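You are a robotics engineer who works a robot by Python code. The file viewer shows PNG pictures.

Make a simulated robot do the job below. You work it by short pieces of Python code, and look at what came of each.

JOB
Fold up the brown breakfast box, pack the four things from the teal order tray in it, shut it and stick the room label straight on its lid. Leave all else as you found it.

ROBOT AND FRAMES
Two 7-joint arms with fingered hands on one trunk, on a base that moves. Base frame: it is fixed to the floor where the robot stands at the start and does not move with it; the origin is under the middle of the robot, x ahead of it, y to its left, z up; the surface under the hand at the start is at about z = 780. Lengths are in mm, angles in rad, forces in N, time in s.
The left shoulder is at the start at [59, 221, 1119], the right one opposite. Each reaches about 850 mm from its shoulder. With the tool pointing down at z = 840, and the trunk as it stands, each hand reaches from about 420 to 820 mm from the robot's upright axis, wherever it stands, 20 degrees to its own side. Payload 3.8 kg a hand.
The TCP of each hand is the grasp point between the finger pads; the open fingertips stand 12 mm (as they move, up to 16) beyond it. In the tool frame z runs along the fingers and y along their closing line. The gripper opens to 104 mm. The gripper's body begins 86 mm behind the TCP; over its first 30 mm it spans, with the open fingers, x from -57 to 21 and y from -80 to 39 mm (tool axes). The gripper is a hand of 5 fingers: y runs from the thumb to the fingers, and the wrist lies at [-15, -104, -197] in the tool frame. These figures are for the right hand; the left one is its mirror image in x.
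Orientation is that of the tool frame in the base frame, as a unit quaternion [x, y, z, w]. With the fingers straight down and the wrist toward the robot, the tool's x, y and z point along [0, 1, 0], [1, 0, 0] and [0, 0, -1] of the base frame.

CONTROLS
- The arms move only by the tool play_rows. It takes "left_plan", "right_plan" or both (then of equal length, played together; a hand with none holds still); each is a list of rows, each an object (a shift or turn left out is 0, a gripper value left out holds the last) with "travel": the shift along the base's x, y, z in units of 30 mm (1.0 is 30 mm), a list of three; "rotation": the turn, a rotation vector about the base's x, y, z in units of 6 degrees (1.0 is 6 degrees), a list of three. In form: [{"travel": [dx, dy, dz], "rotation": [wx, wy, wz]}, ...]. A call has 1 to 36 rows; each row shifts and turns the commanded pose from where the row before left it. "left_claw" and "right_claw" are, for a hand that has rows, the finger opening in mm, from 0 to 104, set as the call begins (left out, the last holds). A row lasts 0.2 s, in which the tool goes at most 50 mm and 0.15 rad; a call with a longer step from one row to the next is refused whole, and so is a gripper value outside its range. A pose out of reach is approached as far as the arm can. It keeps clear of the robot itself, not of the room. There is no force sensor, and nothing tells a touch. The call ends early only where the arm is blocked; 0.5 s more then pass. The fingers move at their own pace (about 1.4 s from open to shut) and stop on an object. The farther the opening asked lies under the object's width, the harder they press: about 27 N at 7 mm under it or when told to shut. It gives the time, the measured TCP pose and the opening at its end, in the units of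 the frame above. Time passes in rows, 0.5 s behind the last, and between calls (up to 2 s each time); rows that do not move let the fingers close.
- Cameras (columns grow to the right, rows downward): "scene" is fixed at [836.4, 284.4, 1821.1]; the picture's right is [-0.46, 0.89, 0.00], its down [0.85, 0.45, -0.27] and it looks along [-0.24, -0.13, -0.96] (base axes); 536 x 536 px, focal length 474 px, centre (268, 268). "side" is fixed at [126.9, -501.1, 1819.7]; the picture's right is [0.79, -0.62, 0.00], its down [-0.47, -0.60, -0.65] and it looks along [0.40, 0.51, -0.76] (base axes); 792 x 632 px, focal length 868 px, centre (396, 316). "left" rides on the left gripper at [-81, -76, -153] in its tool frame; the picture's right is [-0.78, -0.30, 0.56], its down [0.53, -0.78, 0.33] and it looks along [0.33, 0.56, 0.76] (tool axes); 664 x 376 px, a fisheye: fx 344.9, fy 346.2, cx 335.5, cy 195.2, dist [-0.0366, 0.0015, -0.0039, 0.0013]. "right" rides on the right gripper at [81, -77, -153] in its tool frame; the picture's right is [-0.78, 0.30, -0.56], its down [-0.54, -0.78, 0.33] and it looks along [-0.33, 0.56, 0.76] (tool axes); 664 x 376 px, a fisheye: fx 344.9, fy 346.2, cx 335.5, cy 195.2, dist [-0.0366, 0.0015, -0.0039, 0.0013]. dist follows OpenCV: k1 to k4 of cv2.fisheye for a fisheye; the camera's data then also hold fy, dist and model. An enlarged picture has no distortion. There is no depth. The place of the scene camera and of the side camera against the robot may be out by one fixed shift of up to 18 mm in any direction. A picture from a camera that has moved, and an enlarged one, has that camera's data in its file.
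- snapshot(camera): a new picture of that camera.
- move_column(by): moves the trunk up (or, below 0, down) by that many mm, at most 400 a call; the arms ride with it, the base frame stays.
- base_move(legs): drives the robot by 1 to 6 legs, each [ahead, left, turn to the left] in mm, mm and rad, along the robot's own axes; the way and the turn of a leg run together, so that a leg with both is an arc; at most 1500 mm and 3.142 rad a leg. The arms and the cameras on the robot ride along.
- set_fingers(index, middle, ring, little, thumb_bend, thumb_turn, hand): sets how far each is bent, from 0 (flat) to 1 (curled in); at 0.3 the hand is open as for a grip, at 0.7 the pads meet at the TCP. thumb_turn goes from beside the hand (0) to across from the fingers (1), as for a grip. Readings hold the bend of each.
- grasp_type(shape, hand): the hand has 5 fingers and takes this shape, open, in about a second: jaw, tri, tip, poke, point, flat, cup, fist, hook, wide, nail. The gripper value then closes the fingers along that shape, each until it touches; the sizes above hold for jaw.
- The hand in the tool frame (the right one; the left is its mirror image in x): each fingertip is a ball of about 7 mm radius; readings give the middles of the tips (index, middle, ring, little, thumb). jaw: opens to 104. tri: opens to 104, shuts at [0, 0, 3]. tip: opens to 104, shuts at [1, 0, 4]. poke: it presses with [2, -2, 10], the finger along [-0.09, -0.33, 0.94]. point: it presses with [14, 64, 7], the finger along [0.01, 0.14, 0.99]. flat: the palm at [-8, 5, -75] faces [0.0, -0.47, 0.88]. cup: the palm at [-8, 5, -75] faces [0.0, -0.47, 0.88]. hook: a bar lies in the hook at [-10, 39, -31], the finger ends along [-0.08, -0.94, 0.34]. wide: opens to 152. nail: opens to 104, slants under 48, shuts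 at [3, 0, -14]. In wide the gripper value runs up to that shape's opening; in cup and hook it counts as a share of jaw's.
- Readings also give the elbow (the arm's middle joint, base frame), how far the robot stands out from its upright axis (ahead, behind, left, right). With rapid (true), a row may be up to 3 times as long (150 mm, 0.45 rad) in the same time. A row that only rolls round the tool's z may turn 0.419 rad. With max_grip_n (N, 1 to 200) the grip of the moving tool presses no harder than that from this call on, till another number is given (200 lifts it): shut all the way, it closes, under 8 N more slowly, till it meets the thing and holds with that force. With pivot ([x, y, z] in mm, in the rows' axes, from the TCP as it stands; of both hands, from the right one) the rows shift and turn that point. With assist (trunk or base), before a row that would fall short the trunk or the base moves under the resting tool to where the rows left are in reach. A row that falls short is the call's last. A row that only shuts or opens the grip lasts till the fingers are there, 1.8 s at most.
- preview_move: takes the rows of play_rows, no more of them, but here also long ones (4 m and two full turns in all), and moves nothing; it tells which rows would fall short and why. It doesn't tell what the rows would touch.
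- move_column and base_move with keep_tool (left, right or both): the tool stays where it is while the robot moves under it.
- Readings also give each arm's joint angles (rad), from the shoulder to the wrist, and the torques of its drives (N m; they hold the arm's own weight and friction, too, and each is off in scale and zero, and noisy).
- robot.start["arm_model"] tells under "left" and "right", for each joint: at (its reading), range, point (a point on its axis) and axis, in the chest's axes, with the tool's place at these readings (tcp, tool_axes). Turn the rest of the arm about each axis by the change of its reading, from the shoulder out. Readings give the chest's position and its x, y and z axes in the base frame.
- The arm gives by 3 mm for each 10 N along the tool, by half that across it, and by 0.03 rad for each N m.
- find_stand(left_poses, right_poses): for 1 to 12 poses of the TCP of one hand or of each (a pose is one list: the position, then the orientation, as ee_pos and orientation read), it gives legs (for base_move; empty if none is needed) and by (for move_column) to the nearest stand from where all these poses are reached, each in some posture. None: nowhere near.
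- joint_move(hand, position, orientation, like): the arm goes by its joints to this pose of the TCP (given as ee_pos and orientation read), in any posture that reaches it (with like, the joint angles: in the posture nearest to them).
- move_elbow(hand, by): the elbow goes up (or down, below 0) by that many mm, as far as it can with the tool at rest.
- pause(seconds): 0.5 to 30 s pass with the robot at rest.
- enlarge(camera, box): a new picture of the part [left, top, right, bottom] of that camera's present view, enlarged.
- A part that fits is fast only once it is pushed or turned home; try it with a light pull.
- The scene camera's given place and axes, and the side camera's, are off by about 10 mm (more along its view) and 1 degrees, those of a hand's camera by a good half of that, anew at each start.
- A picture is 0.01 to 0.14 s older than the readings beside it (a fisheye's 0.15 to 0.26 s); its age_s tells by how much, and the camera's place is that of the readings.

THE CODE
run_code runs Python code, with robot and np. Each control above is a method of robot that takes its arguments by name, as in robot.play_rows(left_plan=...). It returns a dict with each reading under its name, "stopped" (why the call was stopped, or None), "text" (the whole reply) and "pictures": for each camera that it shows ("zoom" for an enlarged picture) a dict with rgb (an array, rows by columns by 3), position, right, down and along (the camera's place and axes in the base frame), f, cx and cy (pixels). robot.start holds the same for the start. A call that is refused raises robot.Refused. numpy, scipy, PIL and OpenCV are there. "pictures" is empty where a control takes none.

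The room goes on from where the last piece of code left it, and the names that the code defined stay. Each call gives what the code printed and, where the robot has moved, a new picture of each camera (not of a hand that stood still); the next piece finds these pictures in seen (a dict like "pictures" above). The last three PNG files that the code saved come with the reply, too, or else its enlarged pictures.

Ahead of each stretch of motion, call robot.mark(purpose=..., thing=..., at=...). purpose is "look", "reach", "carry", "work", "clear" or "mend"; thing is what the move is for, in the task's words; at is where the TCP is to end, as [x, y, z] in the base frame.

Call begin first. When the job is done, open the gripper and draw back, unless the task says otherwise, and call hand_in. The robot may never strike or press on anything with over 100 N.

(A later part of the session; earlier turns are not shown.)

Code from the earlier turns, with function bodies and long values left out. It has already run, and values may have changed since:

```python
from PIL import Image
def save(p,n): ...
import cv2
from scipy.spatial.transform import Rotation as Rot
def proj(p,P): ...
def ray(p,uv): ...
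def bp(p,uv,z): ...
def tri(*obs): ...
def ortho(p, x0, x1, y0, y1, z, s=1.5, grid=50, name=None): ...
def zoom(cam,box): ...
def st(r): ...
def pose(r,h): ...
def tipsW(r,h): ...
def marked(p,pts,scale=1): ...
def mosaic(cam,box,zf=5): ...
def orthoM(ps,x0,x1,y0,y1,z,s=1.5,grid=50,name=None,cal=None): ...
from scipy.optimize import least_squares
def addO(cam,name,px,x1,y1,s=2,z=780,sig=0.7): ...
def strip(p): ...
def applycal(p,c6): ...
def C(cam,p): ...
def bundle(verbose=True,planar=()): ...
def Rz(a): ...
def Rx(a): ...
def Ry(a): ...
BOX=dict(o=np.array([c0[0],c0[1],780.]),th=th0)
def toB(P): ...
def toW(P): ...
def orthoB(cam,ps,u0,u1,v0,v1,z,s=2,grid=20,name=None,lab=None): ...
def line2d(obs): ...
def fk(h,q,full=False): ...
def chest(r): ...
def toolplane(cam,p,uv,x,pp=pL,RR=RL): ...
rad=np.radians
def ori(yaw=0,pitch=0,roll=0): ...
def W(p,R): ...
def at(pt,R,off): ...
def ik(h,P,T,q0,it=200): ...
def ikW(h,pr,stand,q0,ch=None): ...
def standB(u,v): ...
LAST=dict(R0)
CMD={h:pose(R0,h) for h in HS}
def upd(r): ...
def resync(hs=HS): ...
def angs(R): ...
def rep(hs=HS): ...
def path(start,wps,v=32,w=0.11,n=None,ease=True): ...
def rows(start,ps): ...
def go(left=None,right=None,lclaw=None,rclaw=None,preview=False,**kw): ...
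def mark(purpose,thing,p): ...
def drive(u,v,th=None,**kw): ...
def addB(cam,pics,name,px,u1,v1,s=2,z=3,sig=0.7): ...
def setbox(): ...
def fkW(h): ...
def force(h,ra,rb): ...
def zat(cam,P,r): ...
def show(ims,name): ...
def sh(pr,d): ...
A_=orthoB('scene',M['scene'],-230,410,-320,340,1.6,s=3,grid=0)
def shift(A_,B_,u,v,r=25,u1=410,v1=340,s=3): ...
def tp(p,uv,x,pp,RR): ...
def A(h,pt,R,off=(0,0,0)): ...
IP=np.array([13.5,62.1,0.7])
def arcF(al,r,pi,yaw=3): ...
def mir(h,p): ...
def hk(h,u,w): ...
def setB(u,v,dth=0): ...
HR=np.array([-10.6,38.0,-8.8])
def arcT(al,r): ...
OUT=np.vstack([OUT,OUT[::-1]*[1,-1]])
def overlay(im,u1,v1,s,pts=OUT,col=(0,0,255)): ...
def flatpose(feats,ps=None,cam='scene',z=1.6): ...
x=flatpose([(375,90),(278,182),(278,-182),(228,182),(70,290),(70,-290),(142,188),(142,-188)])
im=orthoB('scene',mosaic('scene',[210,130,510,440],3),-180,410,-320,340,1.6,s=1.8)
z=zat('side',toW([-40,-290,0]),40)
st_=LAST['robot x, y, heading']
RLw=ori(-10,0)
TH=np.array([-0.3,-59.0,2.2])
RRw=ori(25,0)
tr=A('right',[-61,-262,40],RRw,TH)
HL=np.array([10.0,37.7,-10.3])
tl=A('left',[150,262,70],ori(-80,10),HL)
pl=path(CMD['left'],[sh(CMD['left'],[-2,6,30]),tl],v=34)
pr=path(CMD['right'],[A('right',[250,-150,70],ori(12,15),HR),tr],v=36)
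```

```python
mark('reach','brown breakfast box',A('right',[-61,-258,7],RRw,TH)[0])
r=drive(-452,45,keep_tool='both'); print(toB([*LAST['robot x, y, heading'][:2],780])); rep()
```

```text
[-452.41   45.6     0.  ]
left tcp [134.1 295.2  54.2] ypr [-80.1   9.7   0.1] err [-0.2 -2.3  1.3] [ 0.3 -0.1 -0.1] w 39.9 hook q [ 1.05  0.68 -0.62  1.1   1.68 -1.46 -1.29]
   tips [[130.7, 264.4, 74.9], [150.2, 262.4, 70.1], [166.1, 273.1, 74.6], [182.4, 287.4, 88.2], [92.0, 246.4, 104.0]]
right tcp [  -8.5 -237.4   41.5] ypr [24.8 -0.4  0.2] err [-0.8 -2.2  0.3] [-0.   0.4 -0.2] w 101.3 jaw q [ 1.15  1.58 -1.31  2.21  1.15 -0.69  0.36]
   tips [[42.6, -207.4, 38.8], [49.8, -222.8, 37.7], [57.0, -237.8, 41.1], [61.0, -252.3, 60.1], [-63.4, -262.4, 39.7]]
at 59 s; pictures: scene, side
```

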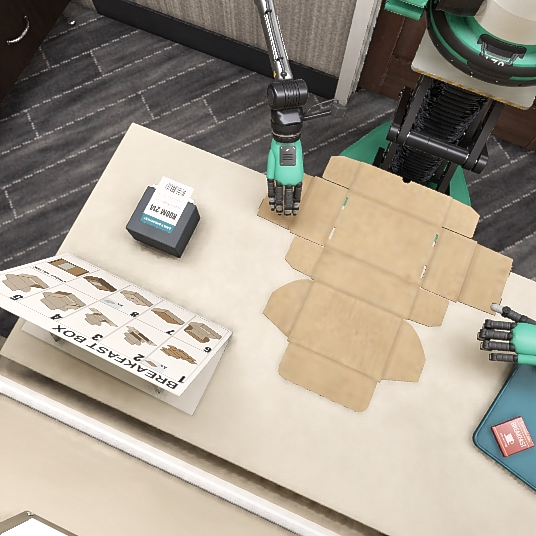

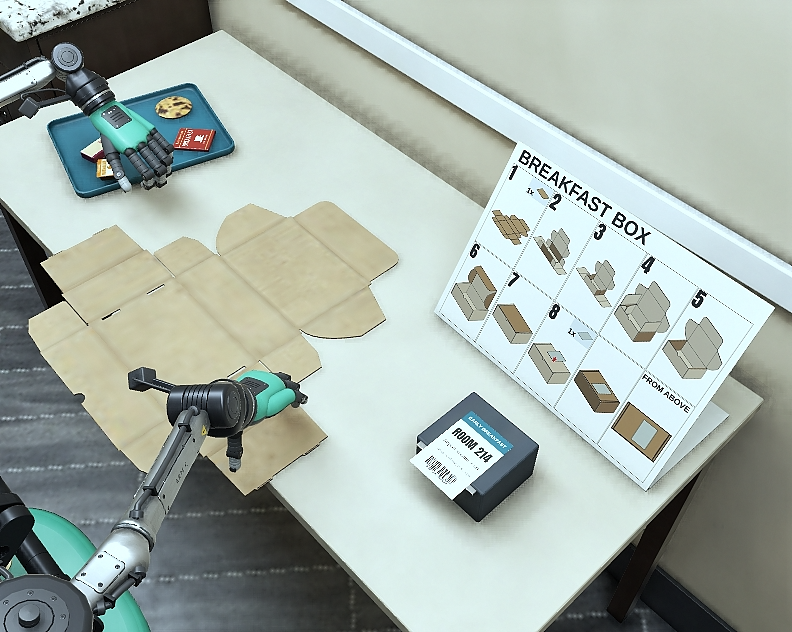

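```python
BIAS={'left':np.array([-0.5,-2.0,0.8]),'right':np.array([-0.8,-2.0,0.3])}
print(LAST['right_fingertips'])
THr=np.array(LAST['right_fingertips'][4])
dn=A('right',[-60,-261,8.2],ori(25,0.5),THr)
def rotB(pr,pivot,axis,deg):
    Rb=Rz(BOX['th']); Q=Rot.from_rotvec(Rb@np.asarray(axis,float)*rad(deg)).as_matrix(); c=toW(pivot); return c+Q@(pr[0]-c),Q@pr[1]
HOLD_R=dn
saw=lambda a: rotB(HOLD_R,[-33,0,0],[0,1,0],-a)
mark('work','brown breakfast box',saw(20)[0])
pr=path(CMD['right'],[dn],v=10)+path(dn,[saw(5),saw(10),saw(15),saw(20)],v=10,w=0.06)
r=go(right=pr); rep(['right'])
za=zat('side',toW([150,0,30]),230); zb=zat('scene',toW([100,0,30]),330); show([za,zb],'a.png')
zl=C('left',zoom('left',[200,0,520,260])); show([zl],'b.png')
```

```text
[[5.8, 59.0, 2.3], [-11.2, 59.1, 3.4], [-27.8, 59.3, -0.1], [-42.6, 56.7, -19.1], [0.4, -60.3, 2.2]]
right tcp [ -10.4 -234.5   21.4] ypr [23.6 18.2 -8.1] err [-0.7 -0.6  1.6] [-0.1  0.6 -0.2] w 99.3 jaw q [ 1.07  1.68 -1.52  2.31 -0.   -0.4   1.23]
   tips [[38.4, -204.5, 36.7], [45.6, -219.8, 38.1], [51.1, -234.8, 43.7], [48.3, -249.4, 62.9], [-61.3, -259.5, 0.6]]
at 62 s; pictures: scene, right, side, a.png, b.png
```

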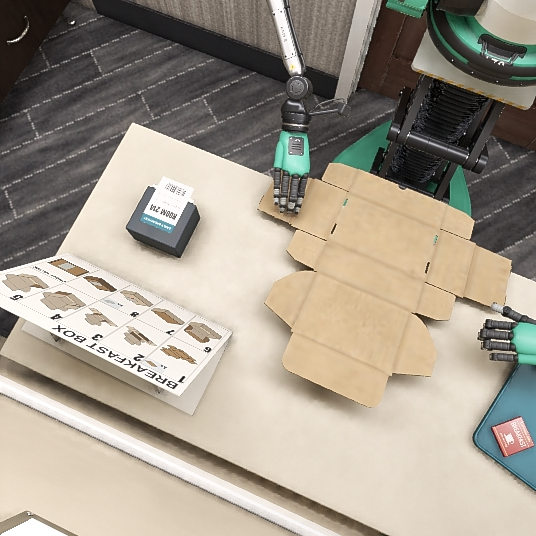

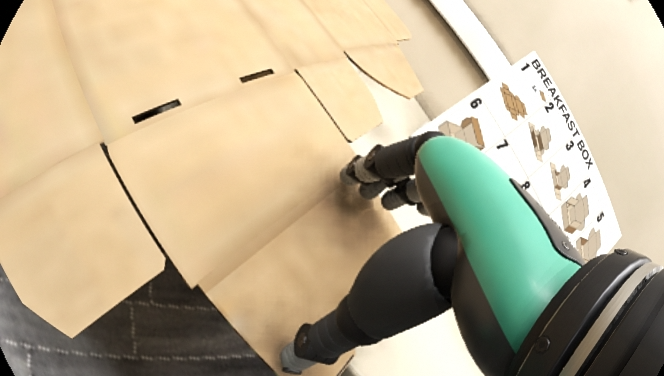

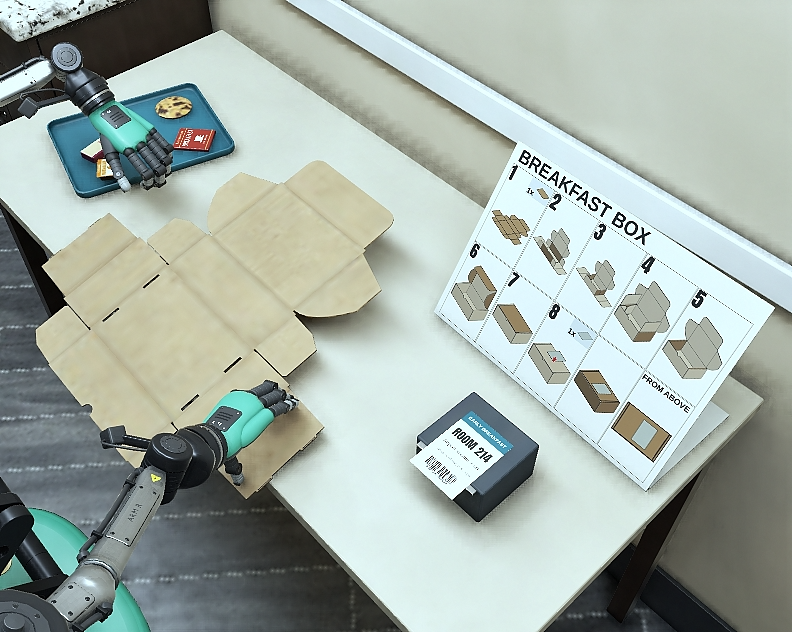

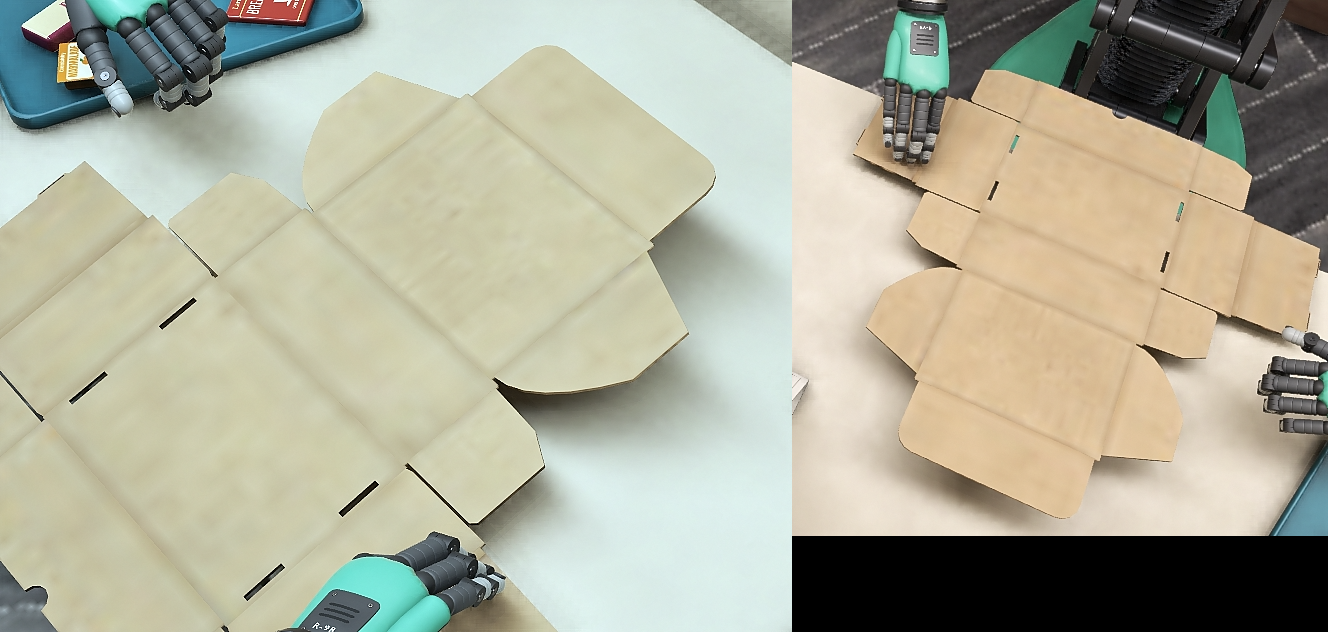

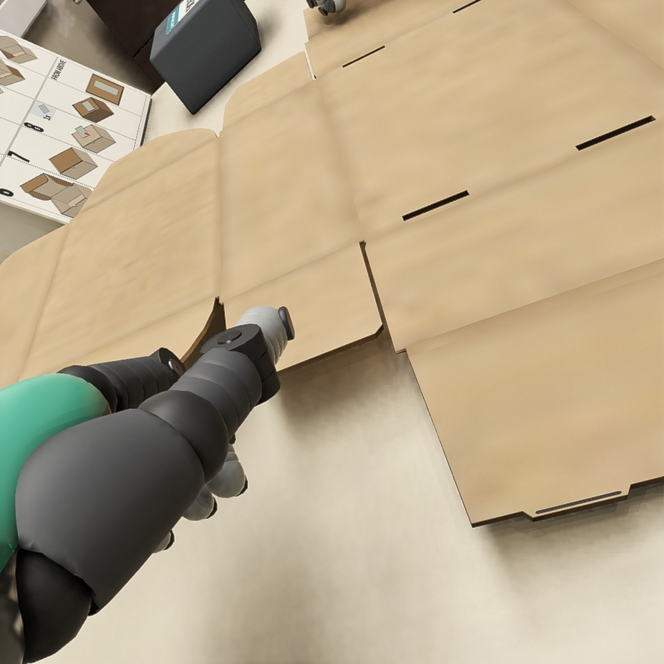

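```python
def T2(pa,a,pb,b,n=''):
    X,e=tri((pa,a),(pb,b)); print(n,toB(X).round(1),e); return toB(X)
for n,a,b in [('LidL',(470,96),(308,459)),('LidR',(654,244),(125,380)),('DL1',(377,71),(380,461)),('DR1',(689,334),(75,328)),('hL',(313,211),(345,345)),('hR',(495,379),(170,267)),('cL',(216,276),(371,289)),('cR',(408,464),(187,211)),('ERb',(544,465),(115,231)),('slotLB',(178,313),(373,262)),('slotLF',(88,388),(388,212))]: T2(za,a,zb,b,n)
```

```text
LidL [300.2 106.6  83.3] [1.9, 1.9]
LidR [ 301.7 -106.1   82. ] [0.8, 0.8]
DL1 [268.5 180.9  78.3] [0.4, 0.4]
DR1 [ 269.2 -180.7   72.1] [0.4, 0.4]
hL [156.5 109.7  51.4] [0.2, 0.2]
hR [ 154.2 -110.4   52.8] [0.9, 0.9]
cL [ 74.5 119.4  31.2] [0.6, 0.6]
cR [  74.3 -118.    33.2] [0.0, 0.0]
ERb [ 136.7 -186.8   44.5] [0.4, 0.4]
slotLB [ 37.7 113.2  22.3] [0.3, 0.3]
slotLF [-41.1 114.   -0.8] [0.3, 0.3]
at 62 s; pictures: none, as the robot has not moved
```

```python
zs2=zat('side',toW([375,0,98]),130); zc2=zat('scene',toW([375,0,98]),130)
def standT(u,v,dth): p=toW([u,v,0]); return (p[0],p[1],BOX['th']+rad(dth))
def tuckpose(phi,thb,v=40,dr=-10,dn=9,yaw=-8,pitch=6):
    c=np.array([-35+113.3*np.cos(rad(thb)),0,1+113.3*np.sin(rad(thb))]); e=np.array([np.cos(rad(phi)),0,np.sin(rad(phi))]); n=np.array([np.sin(rad(phi)),0,-np.cos(rad(phi))])
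    return A('left',c+e*(310.5+dr)+n*dn+[0,v,0],ori(yaw,pitch),HL)
for s in [(-452,45,-15),(-445,35,-18),(-440,20,-20)]:
    S=standT(*s); print(s); q=LAST['left_joint angles']
    for pr_ in [tuckpose(12.5,16,dr=13,dn=-5),tuckpose(12.5,16),tuckpose(50,0),tuckpose(102,0)]:
        o=ikW('left',pr_,S,q); q=o[0]; print('  ',o)
    print('  R',ikW('right',CMD['right'],S,LAST['right_joint angles']),ikW('right',HOLD_R,S,LAST['right_joint angles']))
pts=toW([[377,v,98] for v in (-80,0,80)]); show([marked(zs2,pts),marked(zc2,pts)],'a.png')
```

```text
(-452, 45, -15)
   (array([ 1.38,  0.29, -0.89,  0.78,  0.57, -1.02,  0.53]), np.float64(0.0), np.float64(0.0), array([-56., 231., 256.]))
   (array([ 1.31,  0.36, -0.92,  0.93,  0.55, -1.05,  0.61]), np.float64(0.0), np.float64(0.0), array([-62., 253., 238.]))
   (array([ 1.43,  0.6 , -0.97,  1.51,  0.7 , -1.46,  0.81]), np.float64(0.0), np.float64(0.0), array([-60., 318., 278.]))
   (array([ 2.01,  0.87, -1.36,  2.35,  1.23, -1.75,  1.52]), np.float64(0.0), np.float64(0.0), array([-90., 389., 401.]))
  R (array([ 1.04,  1.24, -1.35,  2.14,  0.45, -0.47,  0.66]), np.float64(0.0), np.float64(0.0), array([-425., -467.,  265.])) (array([ 1.16,  1.07, -1.3 ,  1.96,  1.08, -0.81,  0.24]), np.float64(0.0), np.float64(0.0), array([-376., -455.,  256.]))
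(-445, 35, -18)
   (array([ 1.3 ,  0.44, -0.84,  0.98,  0.56, -1.09,  0.57]), np.float64(0.0), np.float64(0.0), array([-44., 247., 240.]))
   (array([ 1.24,  0.5 , -0.87,  1.1 ,  0.55, -1.1 ,  0.65]), np.float64(0.0), np.float64(0.0), array([-52., 265., 226.]))
   (array([ 1.39,  0.72, -0.93,  1.62,  0.72, -1.48,  0.84]), np.float64(0.0), np.float64(0.0), array([-50., 324., 274.]))
   (array([ 2.02,  0.98, -1.34,  2.42,  1.26, -1.77,  1.53]), np.float64(0.0), np.float64(0.0), array([-80., 387., 397.]))
  R (array([ 1.05,  1.16, -1.35,  2.13,  0.46, -0.51,  0.62]), np.float64(0.0), np.float64(0.0), array([-425., -473.,  252.])) (array([ 1.18,  0.99, -1.31,  1.95,  1.05, -0.84,  0.25]), np.float64(0.0), np.float64(0.0), array([-375., -460.,  247.]))
(-440, 20, -20)
   (array([ 1.24,  0.55, -0.81,  1.1 ,  0.57, -1.12,  0.59]), np.float64(0.0), np.float64(0.0), array([-39., 253., 232.]))
   (array([ 1.18,  0.61, -0.84,  1.22,  0.56, -1.12,  0.66]), np.float64(0.0), np.float64(0.0), array([-47., 270., 221.]))
   (array([ 1.35,  0.83, -0.89,  1.71,  0.75, -1.49,  0.85]), np.float64(0.0), np.float64(0.0), array([-47., 325., 274.]))
   (array([ 1.99,  1.08, -1.28,  2.49,  1.28, -1.8 ,  1.51]), np.float64(0.0), np.float64(0.0), array([-79., 384., 387.]))
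  R (array([ 1.06,  1.08, -1.36,  2.14,  0.44, -0.56,  0.63]), np.float64(0.0), np.float64(0.0), array([-421., -482.,  242.])) (array([ 1.18,  0.92, -1.32,  1.95,  1.01, -0.87,  0.29]), np.float64(0.0), np.float64(0.0), array([-370., -469.,  239.]))
at 62 s; pictures: a.png
```

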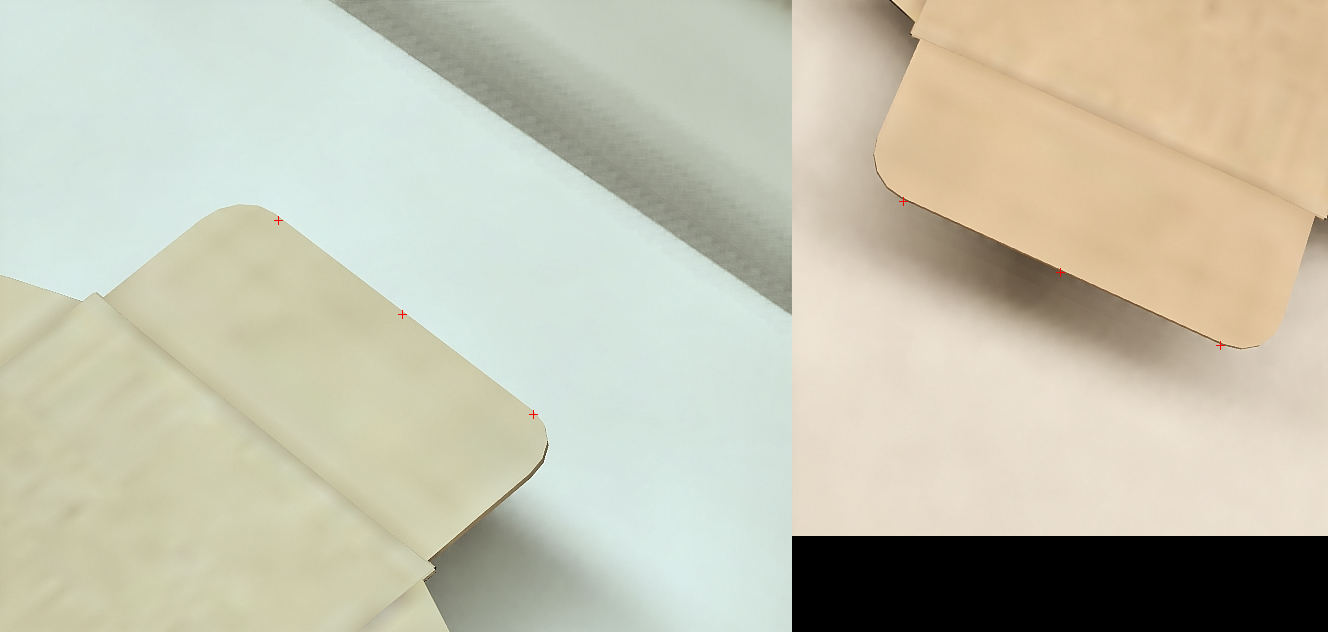

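```python
mark('reach','brown breakfast box',tuckpose(12.5,16)[0])
r=drive(-450,42,th=BOX['th']-rad(15),keep_tool='both'); rep()
HLs=np.array(LAST['left_fingertips'])
Rk=ori(-4,6,-15); e=np.array([np.cos(rad(11.8)),0,np.sin(rad(11.8))]); n=np.array([np.sin(rad(11.8)),0,-np.cos(rad(11.8))])
rel=(HLs-HL)@Rk.T; print('rel (along, below, v)',np.stack([rel@e,rel@n,rel[:,1]],1).round(1))
zs2=zat('side',toW([375,0,98]),130); zc2=zat('scene',toW([375,0,98]),130); show([marked(zs2,pts),marked(zc2,pts)],'a.png')
```

```text
left tcp [133.4 293.5  53.5] ypr [-80.   10.    0.1] err [-0.9 -4.   0.6] [ 0.1 -0.1  0. ] w 39.9 hook q [ 0.53  1.18 -0.31  1.41  1.97 -1.28 -1.28]
   tips [[130.0, 262.7, 74.3], [149.6, 260.7, 69.5], [165.4, 271.5, 73.9], [181.7, 285.9, 87.5], [91.4, 244.7, 103.5]]
right tcp [ -10.9 -234.8   21.2] ypr [23.4 18.4 -8.2] err [-1.2 -0.9  1.4] [-0.1  0.3 -0.3] w 94.9 jaw q [ 1.22  1.24 -1.53  2.14  0.4  -0.47  0.76]
   tips [[37.9, -204.9, 36.7], [45.0, -220.3, 38.1], [50.5, -235.3, 43.8], [47.6, -249.8, 63.0], [-61.8, -259.6, 1.1]]
rel (along, below, v) [[ -4.5 -10.4 -16.5]
 [ -0.5   0.6   0.1]
 [ -6.6  -0.9  18.7]
 [-13.3 -11.5  41.1]
 [ 13.7 -45.5 -49.6]]
at 67 s; pictures: scene, right, side, a.png
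```

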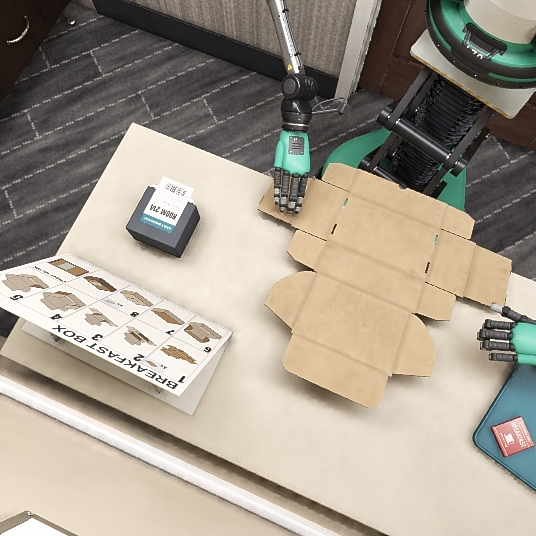

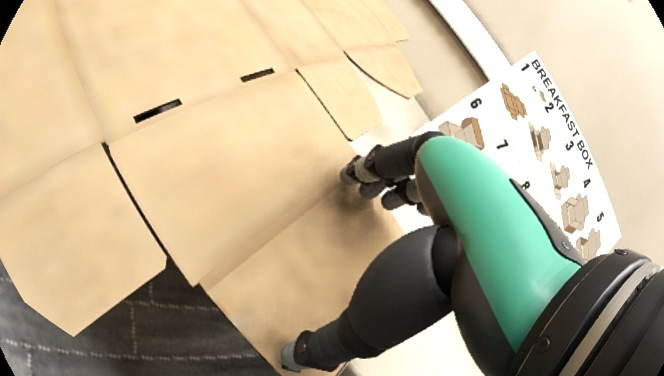

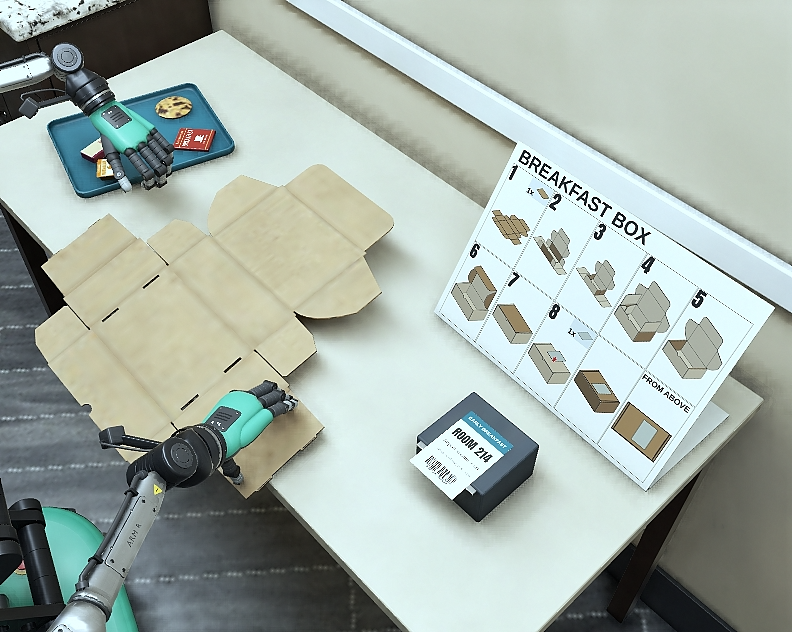

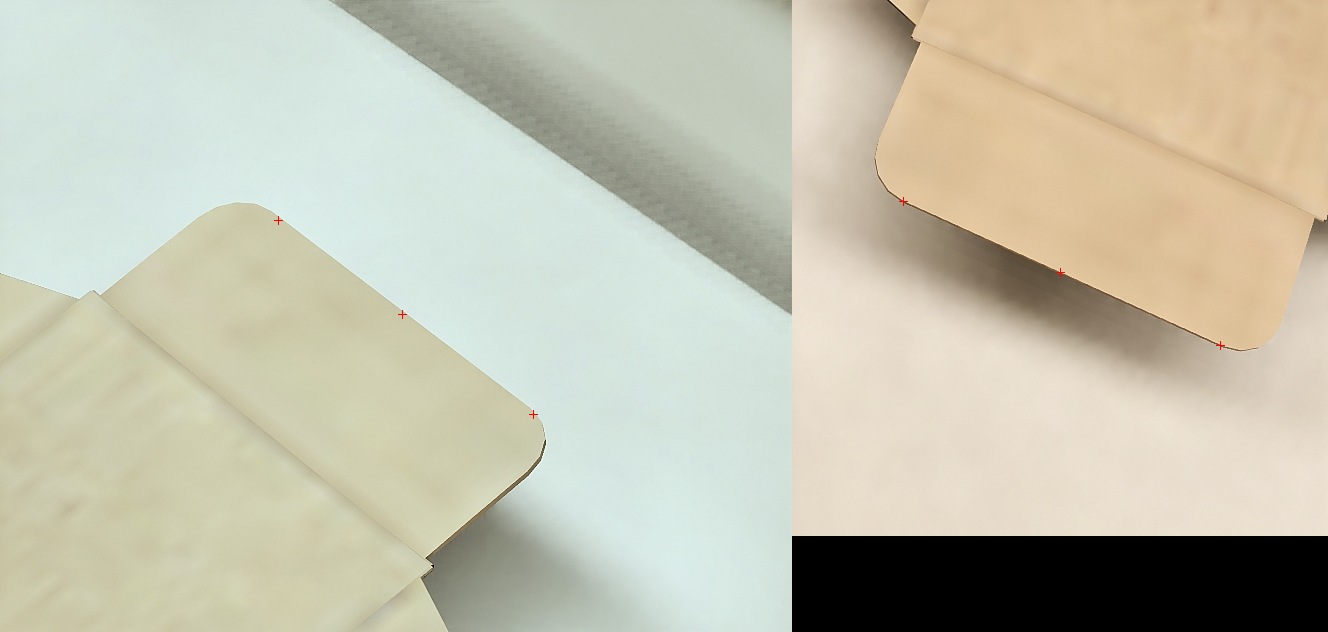

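```python
BIAS['left']=np.array([-0.8,-3.0,0.6])
E0=np.array([376.5,0,99.])
def hookat(dr,dn,v): return A('left',E0+e*dr+n*dn+[0,v,0],Rk,HL)
wp=[A('left',[240,230,135],ori(-50,8,-6),HL),A('left',[370,105,135],ori(-10,6,-14),HL),hookat(17,-8,72),hookat(15,21,68),hookat(0,21,52),hookat(-7,20,40)]
pl=path(CMD['left'],wp[:3],v=36)+path(wp[2],wp[3:],v=12)
r=go(left=pl,preview=True)
if 'every row' in r['text']:
    mark('reach','brown breakfast box',wp[-1][0]); r=go(left=pl); rep(['left'])
    zs2=zat('side',toW([375,30,98]),90); zc2=zat('scene',toW([375,30,98]),110); show([marked(zs2,pts),marked(zc2,pts)],'a.png')
```

```text
every row is in reach
left fingertips at the last pose, as now bent (base frame): [[773.0, 395.0, 868.0], [777.0, 411.0, 858.0], [771.0, 430.0, 858.0], [760.0, 451.0, 867.0], [786.0, 362.0, 905.0]]
left tcp [337.3  27.8  67.9] ypr [ -4.1   5.8 -14.9] err [-0.  -4.5  1.6] [ 0.1  0.2 -0.2] w 39.9 hook q [ 1.24  0.4  -0.82  0.94  0.67 -0.93  0.68]
   tips [[368.0, 21.9, 88.2], [374.3, 38.4, 78.2], [368.0, 57.1, 78.5], [359.4, 79.0, 88.3], [378.7, -11.4, 126.2]]
at 77 s; pictures: scene, left, side, a.png
```

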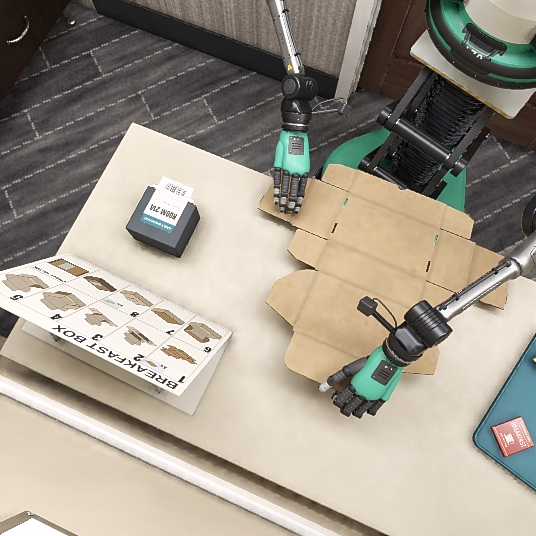

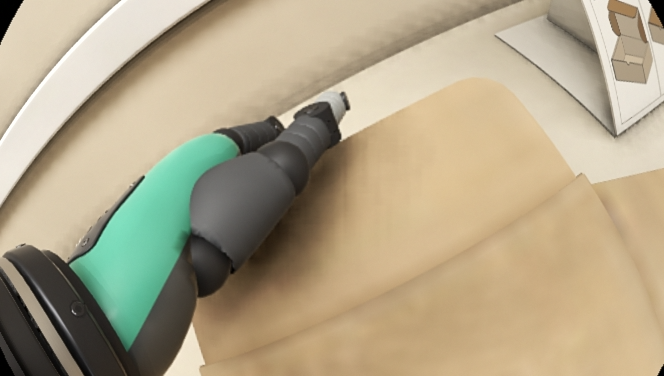

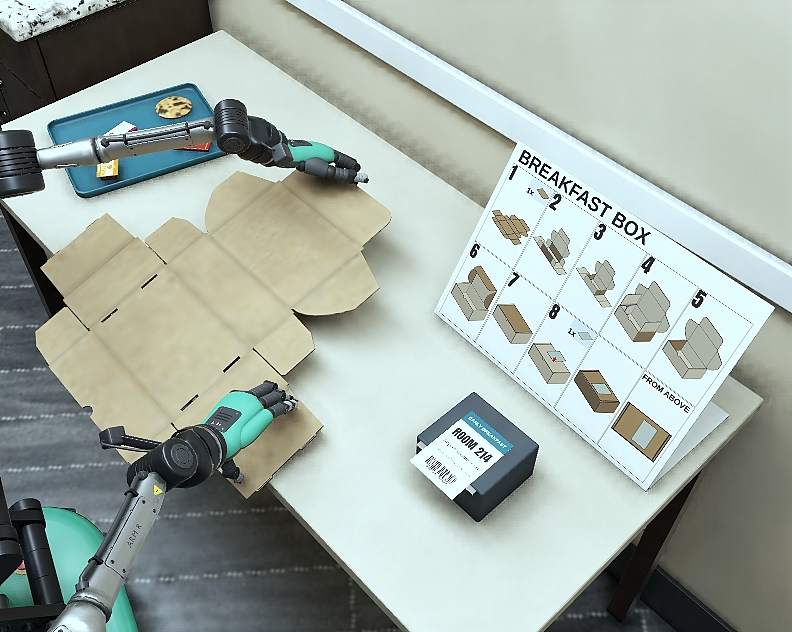

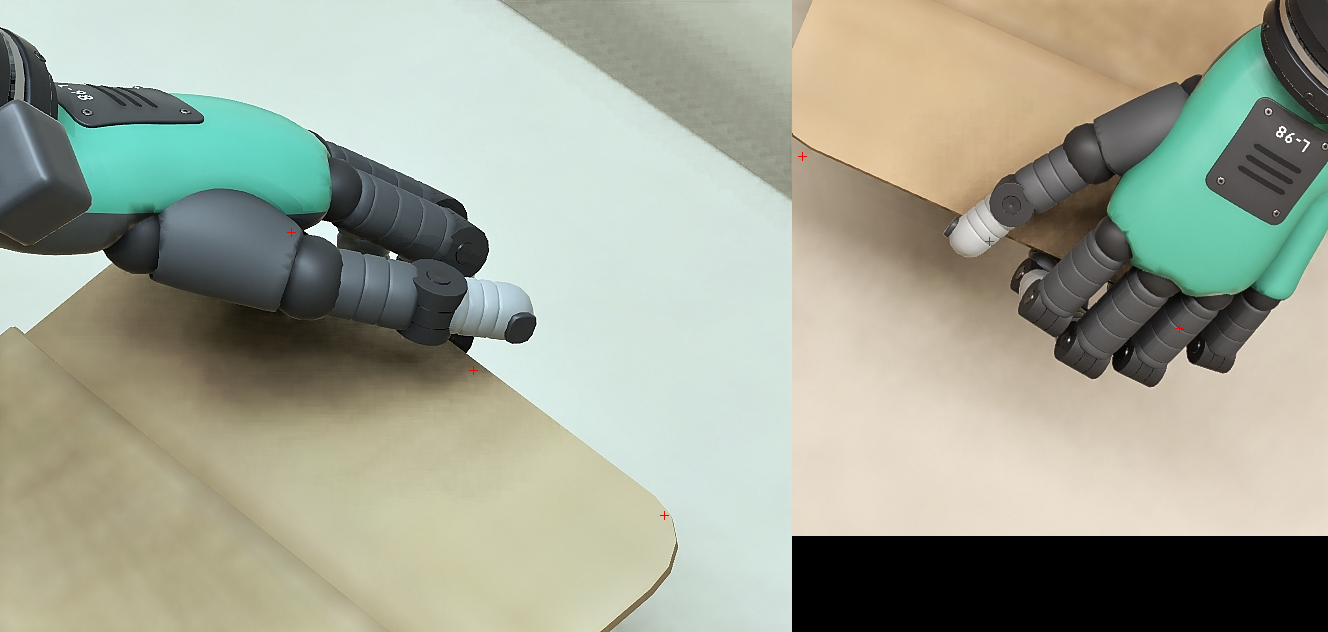

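```python
def line2(obs):
    A_m=[];b=[]
    for p,uv in obs:
        o,d=ray(p,uv); o=toB(o); d=d@Rz(BOX['th']); nn=np.array([-d[2],d[0]]); nn/=np.linalg.norm(nn); A_m.append(nn); b.append(nn@o[[0,2]])
    return np.linalg.lstsq(np.array(A_m),np.array(b),rcond=None)[0]
print(line2([(zs2,(480,361)),(zc2,(215,236))]),line2([(zs2,(640,483)),(zc2,(10,140))]))
rep(['right']); print(LAST['right_fingertips'],LAST['right_bend'])
za=zat('side',toW([0,-200,20]),130); zb=zat('scene',toW([0,-180,20]),150); zr=C('right',zoom('right',[240,140,440,376])); show([za,zb,zr],'a.png')
```

```text
[372.82 108.95] [371.87 109.87]
right tcp [ -12.2 -234.8   21.4] ypr [23.4 18.1 -8.2] err [-2.5 -0.9  1.6] [-0.2  0.6 -0.3] w 91.4 jaw q [ 1.22  1.24 -1.53  2.15  0.42 -0.47  0.75]
   tips [[36.7, -204.9, 36.6], [43.8, -220.3, 38.0], [49.3, -235.3, 43.7], [46.5, -249.8, 62.9], [-61.0, -257.5, 2.7]]
[[5.8, 59.0, 2.3], [-11.2, 59.1, 3.4], [-27.8, 59.3, -0.1], [-42.6, 56.7, -19.1], [1.2, -56.9, 1.1]] [0.31, 0.3, 0.3, 0.31, 0.38, 0.97]
at 80 s; pictures: a.png
```

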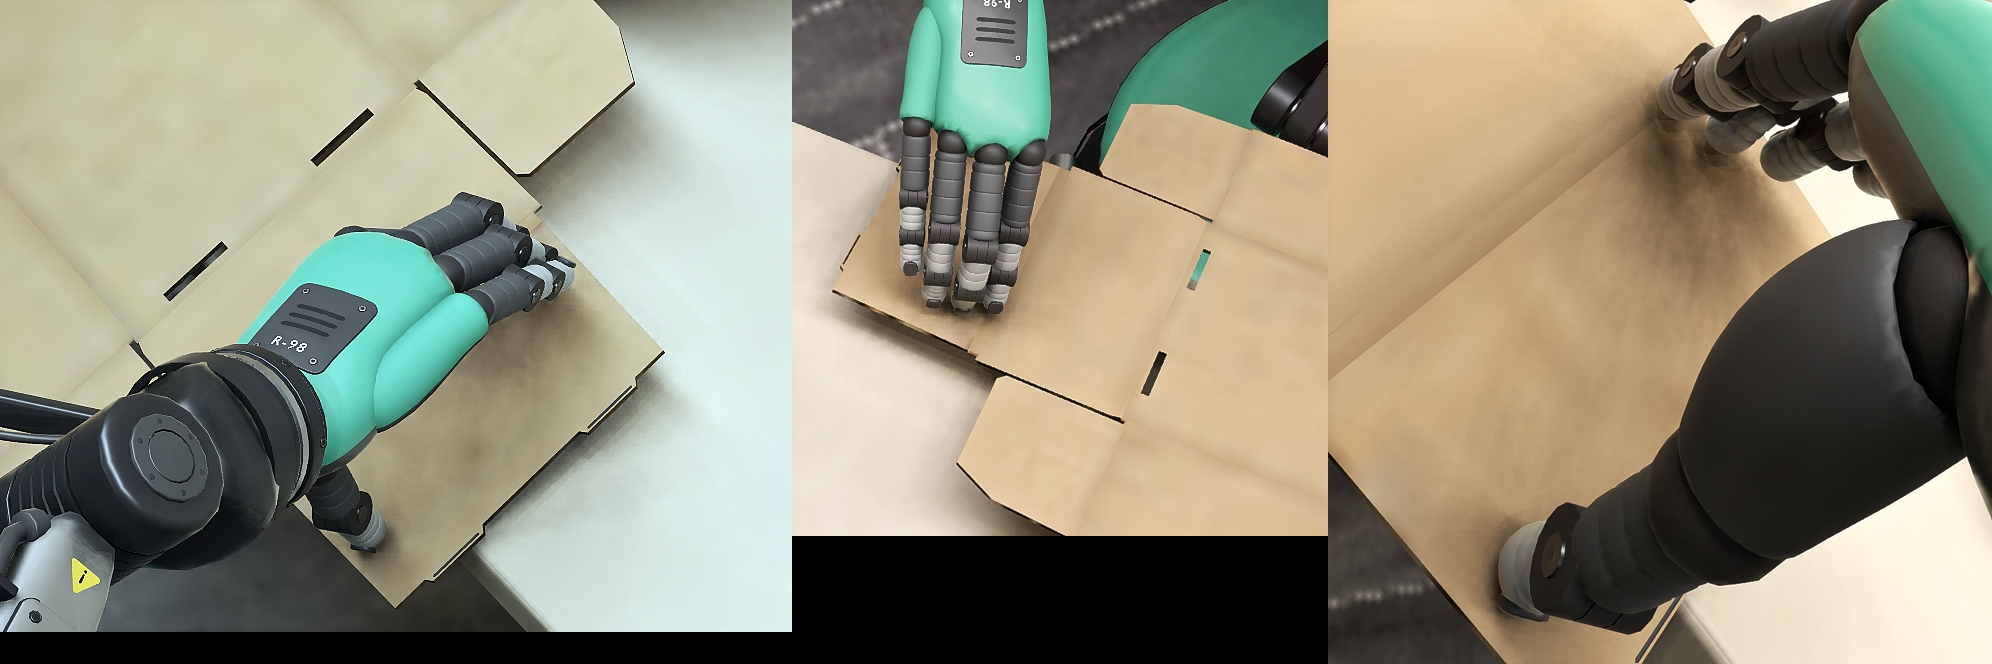

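```python
def tk(phi,thb,v=30,R=None):
    dr=np.interp(phi,[13,40,70,100],[-6,-11,-17,-20])
    c=np.array([-35+113*np.cos(rad(thb)),0,1+113*np.sin(rad(thb))]); e=np.array([np.cos(rad(phi)),0,np.sin(rad(phi))]); n=np.array([np.sin(rad(phi)),0,-np.cos(rad(phi))])
    return A('left',c+e*(310+dr)+n*19+[0,v,0],Rk if R is None else R,HL)
HOLD2=sh(saw(-2.5),[0,0,-2.5])
N=20; t=np.linspace(0,1,N+1)[1:]; s=t*t*(3-2*t)
pr=[];pl=[]
for x in s:
    k=min(1,x/0.55); thb=17*(1-k); phi=13.5+(50-13.5)*x
    pr.append(sh(saw(20-22.5*k),[0,0,-2.5*k**3])); 
    p_=tk(phi,thb,39-14*x); pl.append(p_)
pl=path(CMD['left'],[pl[0]],n=2)+pl[1:]; pr=[CMD['right']]+pr
mark('work','brown breakfast box',pl[-1][0])
r=go(left=pl,right=pr); rep()
za=zat('side',toW([120,0,90]),290); zb=zat('scene',toW([80,0,60]),340); show([za,zb],'a.png')
```

```text
left tcp [246.1  13.1 205. ] ypr [ -4.1   5.8 -14.9] err [-0.9 -4.1  0.4] [ 0.1  0.2 -0.2] w 39.9 hook q [ 1.27  0.56 -0.76  1.51  0.68 -1.37  0.91]
   tips [[276.7, 8.2, 227.6], [283.1, 23.8, 215.3], [276.9, 42.5, 215.6], [269.0, 65.3, 222.4], [287.6, -26.0, 263.3]]
right tcp [  -6.9 -234.4   15.6] ypr [25.2 -0.5  0.8] err [-2.9 -0.5  8.7] [ 0.4 -1.3  0.2] w 101.8 jaw q [ 1.46  1.07 -1.62  1.95  1.17 -0.73  0.3 ]
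   tips [[43.2, -204.5, 12.5], [51.3, -219.4, 11.6], [58.6, -234.3, 14.8], [62.8, -249.0, 33.6], [-60.2, -259.9, 14.9]]
at 85 s; pictures: scene, right, left, side, a.png
```

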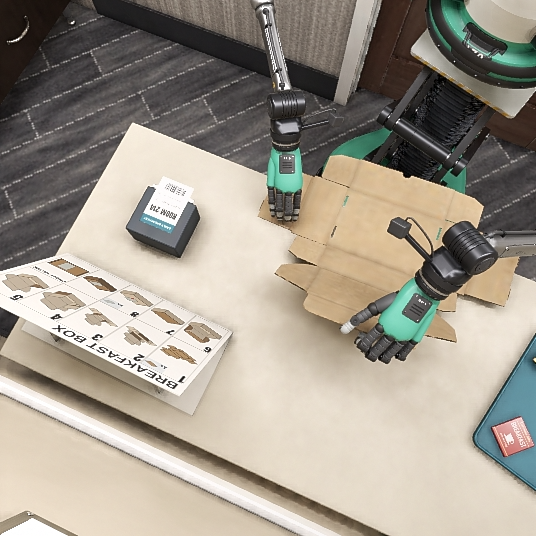

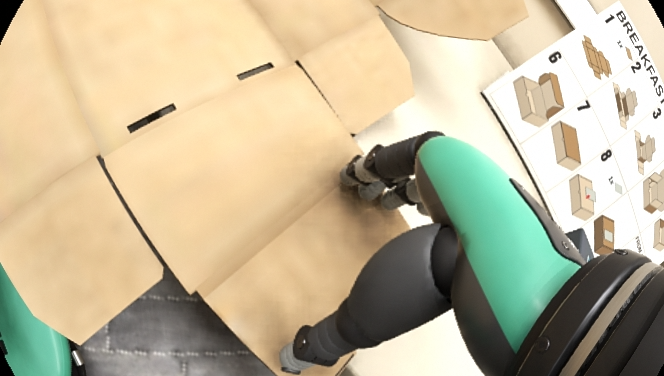

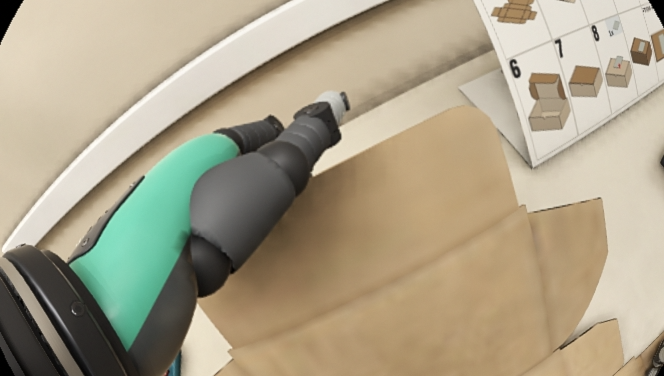

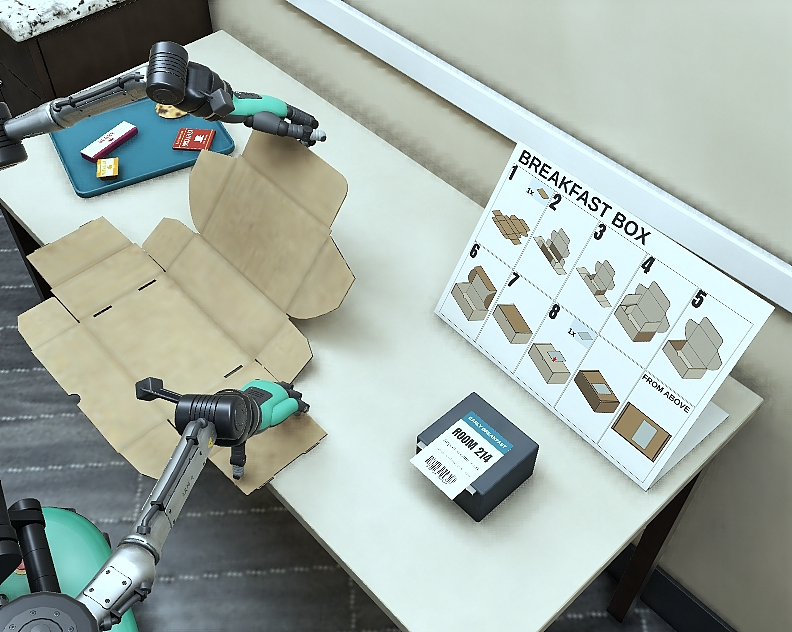

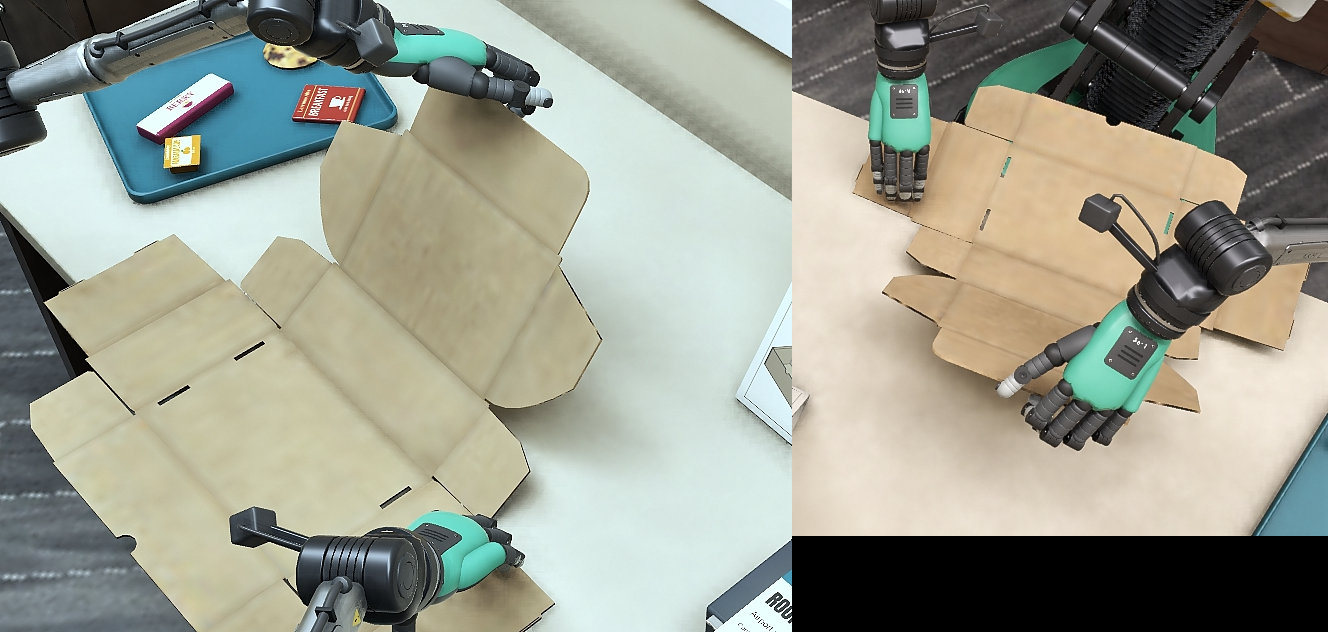

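```python
# panels: name -> (parent, hinge point (u,v), outward direction, outline)
PAN={'bot':(None,None,None,[(-77.5,-118),(77.5,-118),(77.5,118),(-77.5,118)]),
 'front':('bot',(-77.5,0),(-1,0),[(-77.5,-116),(-159.8,-116),(-159.8,116),(-77.5,116)]),
 'back':('bot',(77.5,0),(1,0),[(77.5,-116),(161,-116),(161,116),(77.5,116)]),
 'lid':('back',(161,0),(1,0),[(161,-108),(311,-108),(311,108),(161,108)]),
 'tuck':('lid',(311,0),(1,0),[(311,-103),(366,-103),(382,-96),(388.5,-80),(388.5,80),(382,96),(366,103),(311,103)])}
for sn,s in (('L',1),('R',-1)):
    f=lambda L:[(a,s*b) for a,b in L]
    PAN['ef'+sn]=('front',(0,s*116),(0,s),f([(-80,116),(-80,184),(-84,188),(-142,188),(-155.5,162),(-158,116)]))
    PAN['eb'+sn]=('back',(0,s*116),(0,s),f([(80,116),(80,184),(84,188),(142,188),(155.5,162),(158,116)]))
    PAN['dust'+sn]=('lid',(0,s*108),(0,s),f([(163,108),(168,128),(185,151),(228,182),(278,182),(305,108)]))
    PAN['side'+sn]=('bot',(0,s*118),(0,s),f([(-78.2,118),(-78.2,203),(78.2,203),(78.2,118)]))
    PAN['strip'+sn]=('side'+sn,(0,s*203),(0,s),f([(-74,203),(-74,209),(74,209),(74,203)]))
    PAN['in'+sn]=('strip'+sn,(0,s*209),(0,s),f([(-74,209),(-71,290.7),(71,290.7),(74,209)]))
ST=dict(u=0,v=0,w=0,yaw=0,pitch=0,roll=0,**{k:0 for k in PAN if k!='bot'})
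def frames(S):
    F={'bot':(Rz(rad(S['yaw']))@Ry(-rad(S['pitch']))@Rx(rad(S['roll'])),np.array([S['u'],S['v'],S['w']+0.8]))}
    for k,(par,hp,od,ol) in PAN.items():
        if par is None: continue
        ax=np.cross([od[0],od[1],0],[0,0,1.]); Q=Rot.from_rotvec(ax*rad(S[k])).as_matrix(); h=np.array([hp[0],hp[1],0.]); R,t=F[par]
        F[k]=(R@Q,R@(h-Q@h)+t)
    return F
def mp(S,k,uv,z=0,F=None):
    R,t=(F or frames(S))[k]; uv=np.atleast_2d(np.asarray(uv,float)); P=np.c_[uv,np.full(len(uv),z)]@R.T+t; return P if len(P)>1 else P[0]
def wire(p,S=None,col=(0,0,255)):
    S=S or ST; F=frames(S); im=np.asarray(p['rgb']).astype(np.uint8).copy()
    for k in PAN:
        P=toW(mp(S,k,PAN[k][3],F=F))
        if ((P-p['position'])@p['along']).min()<20: continue
        q=proj(p,P); cv2.polylines(im,[np.round(np.clip(q,-5000,5000)*16).astype(np.int32)],True,col,1,cv2.LINE_AA,4)
    return im
def fit(obs,free,S=None,prior=0.02):
    S=dict(S or ST); x0=np.array([S[k] for k in free],float)
    def res(x):
        S2=dict(S,**dict(zip(free,x))); F=frames(S2); r=[]
        for p,uv,k,m in obs:
            o,d=ray(p,uv); v=toW(mp(S2,k,m,F=F))-o; r+=list(v-d*(v@d))
        return np.r_[r,(x-x0)*prior]
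    s=least_squares(res,x0,loss='soft_l1'); S.update(zip(free,s.x)); e=np.linalg.norm(res(s.x)[:3*len(obs)].reshape(-1,3),axis=1)
    print({k:round(float(S[k]),1) for k in free},'err',e.round(1)); return S
ob=[(za,(249,351),'bot',(40.8,112.5)),(za,(174,395),'bot',(-40.8,112.5)),(za,(396,497),'bot',(40.8,-112.5)),(za,(125,543),'front',(-156,0)),(za,(279,237),'ebL',(142,188)),(za,(529,471),'ebR',(142,-188)),(za,(342,121),'dustL',(278,182)),(za,(601,339),'dustR',(278,-182)),(za,(562,259),'lid',(311,-108)),(za,(406,130),'lid',(311,108)),(za,(174,234),'inL',(71,290.7)),(za,(45,301),'inL',(-71,290.7)),(za,(554,604),'inR',(71,-290.7)),(za,(31,403),'efL',(-142,188)),
 (zb,(214,166),'bot',(-40.8,-112.5)),(zb,(194,219),'bot',(40.8,-112.5)),(zb,(377,222),'bot',(-40.8,112.5)),(zb,(321,121),'front',(-156,0)),(zb,(90,292),'dustR',(228,-182)),(zb,(407,412),'dustL',(278,182)),(zb,(491,349),'inL',(71,290.7)),(zb,(61,193),'inR',(71,-290.7)),(zb,(114,251),'ebR',(142,-188))]
ST.update(back=35,lid=20)
ST=fit(ob,['u','v','w','yaw','pitch','roll','back','lid','sideR','sideL'])
show([wire(za),wire(zb)],'a.png')
```

```text
{'u': -7.3, 'v': 0.9, 'w': 9.9, 'yaw': 1.8, 'pitch': -0.3, 'roll': 3.7, 'back': 33.2, 'lid': 19.9, 'sideR': 2.0, 'sideL': 0.2} err [ 0.5  0.1  0.6  2.5  0.4  0.6  1.3  0.8  0.6  0.2  0.5  1.3  1.   0.6  0.1  1.3  0.6  1.1 20.6  1.4  1.1  1.3  1. ]
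at 85 s; pictures: a.png
```

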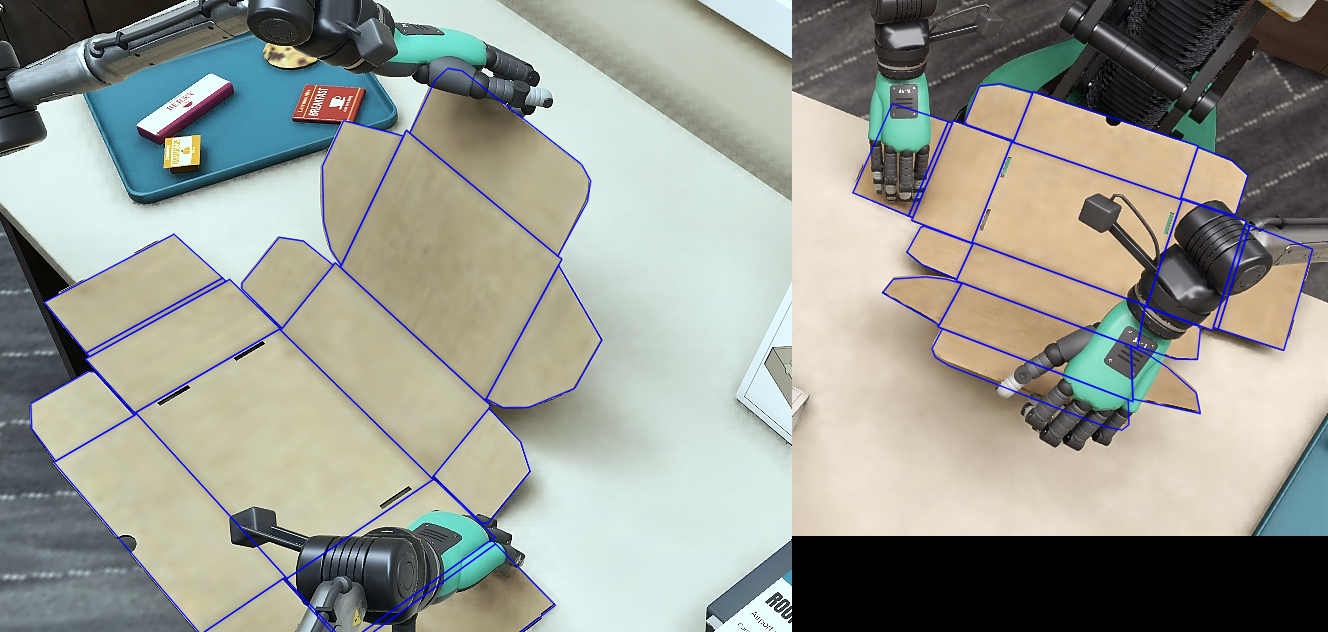

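```python
def tk2(phi,v,c=np.array([70,0,3.]),L=306,dr=-16,R=None):
    e=np.array([np.cos(rad(phi)),0,np.sin(rad(phi))]); n=np.array([np.sin(rad(phi)),0,-np.cos(rad(phi))])
    return A('left',c+e*(L+dr)+n*19+[0,v,0],Rk if R is None else R,HL)
HOLD3=sh(saw(0.8),[0,0,-2.5])
cur=toB(CMD['left'][0]+CMD['left'][1]@HL)+BIAS['left']; print(cur,np.hypot(cur[0]-70,cur[2]-3),np.degrees(np.arctan2(cur[2]-3,cur[0]-70)))
wp=[tk2(56,16,dr=-12),tk2(64,4,dr=-15),tk2(72,-8,dr=-18),tk2(80,-20,dr=-20)]
mark('work','brown breakfast box',wp[-1][0])
pl=path(CMD['left'],wp,v=18)
r=go(left=pl,right=path(CMD['right'],[HOLD3],n=3)); rep()
za=zat('side',toW([60,0,110]),290); zb=zat('scene',toW([60,0,60]),340); show([za,zb],'a.png')
```

```text
[283.46  25.   216.3 ] 301.76844648148585 44.97844794930039
left tcp [101.6 -33.1 270.1] ypr [ -4.1   5.7 -15. ] err [-0.4 -5.4  0.5] [-0.   0.3 -0.2] w 39.7 hook q [ 1.31  0.52 -0.77  1.97  0.68 -1.78  1.21]
   tips [[132.1, -38.0, 292.6], [138.6, -22.4, 280.4], [132.4, -3.8, 280.6], [122.9, 20.4, 288.8], [143.1, -72.2, 328.3]]
right tcp [  -6.1 -234.    12.5] ypr [25.4  1.3 -0.3] err [-1.5 -0.1  4. ] [ 0.  -0.   0.4] w 91.8 jaw q [ 1.44  1.09 -1.62  1.97  1.1  -0.69  0.33]
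   tips [[44.0, -203.9, 11.0], [52.3, -217.7, 10.1], [59.4, -233.7, 14.1], [63.0, -248.3, 33.1], [-56.0, -258.5, 10.3]]
at 90 s; pictures: scene, right, left, side, a.png
```

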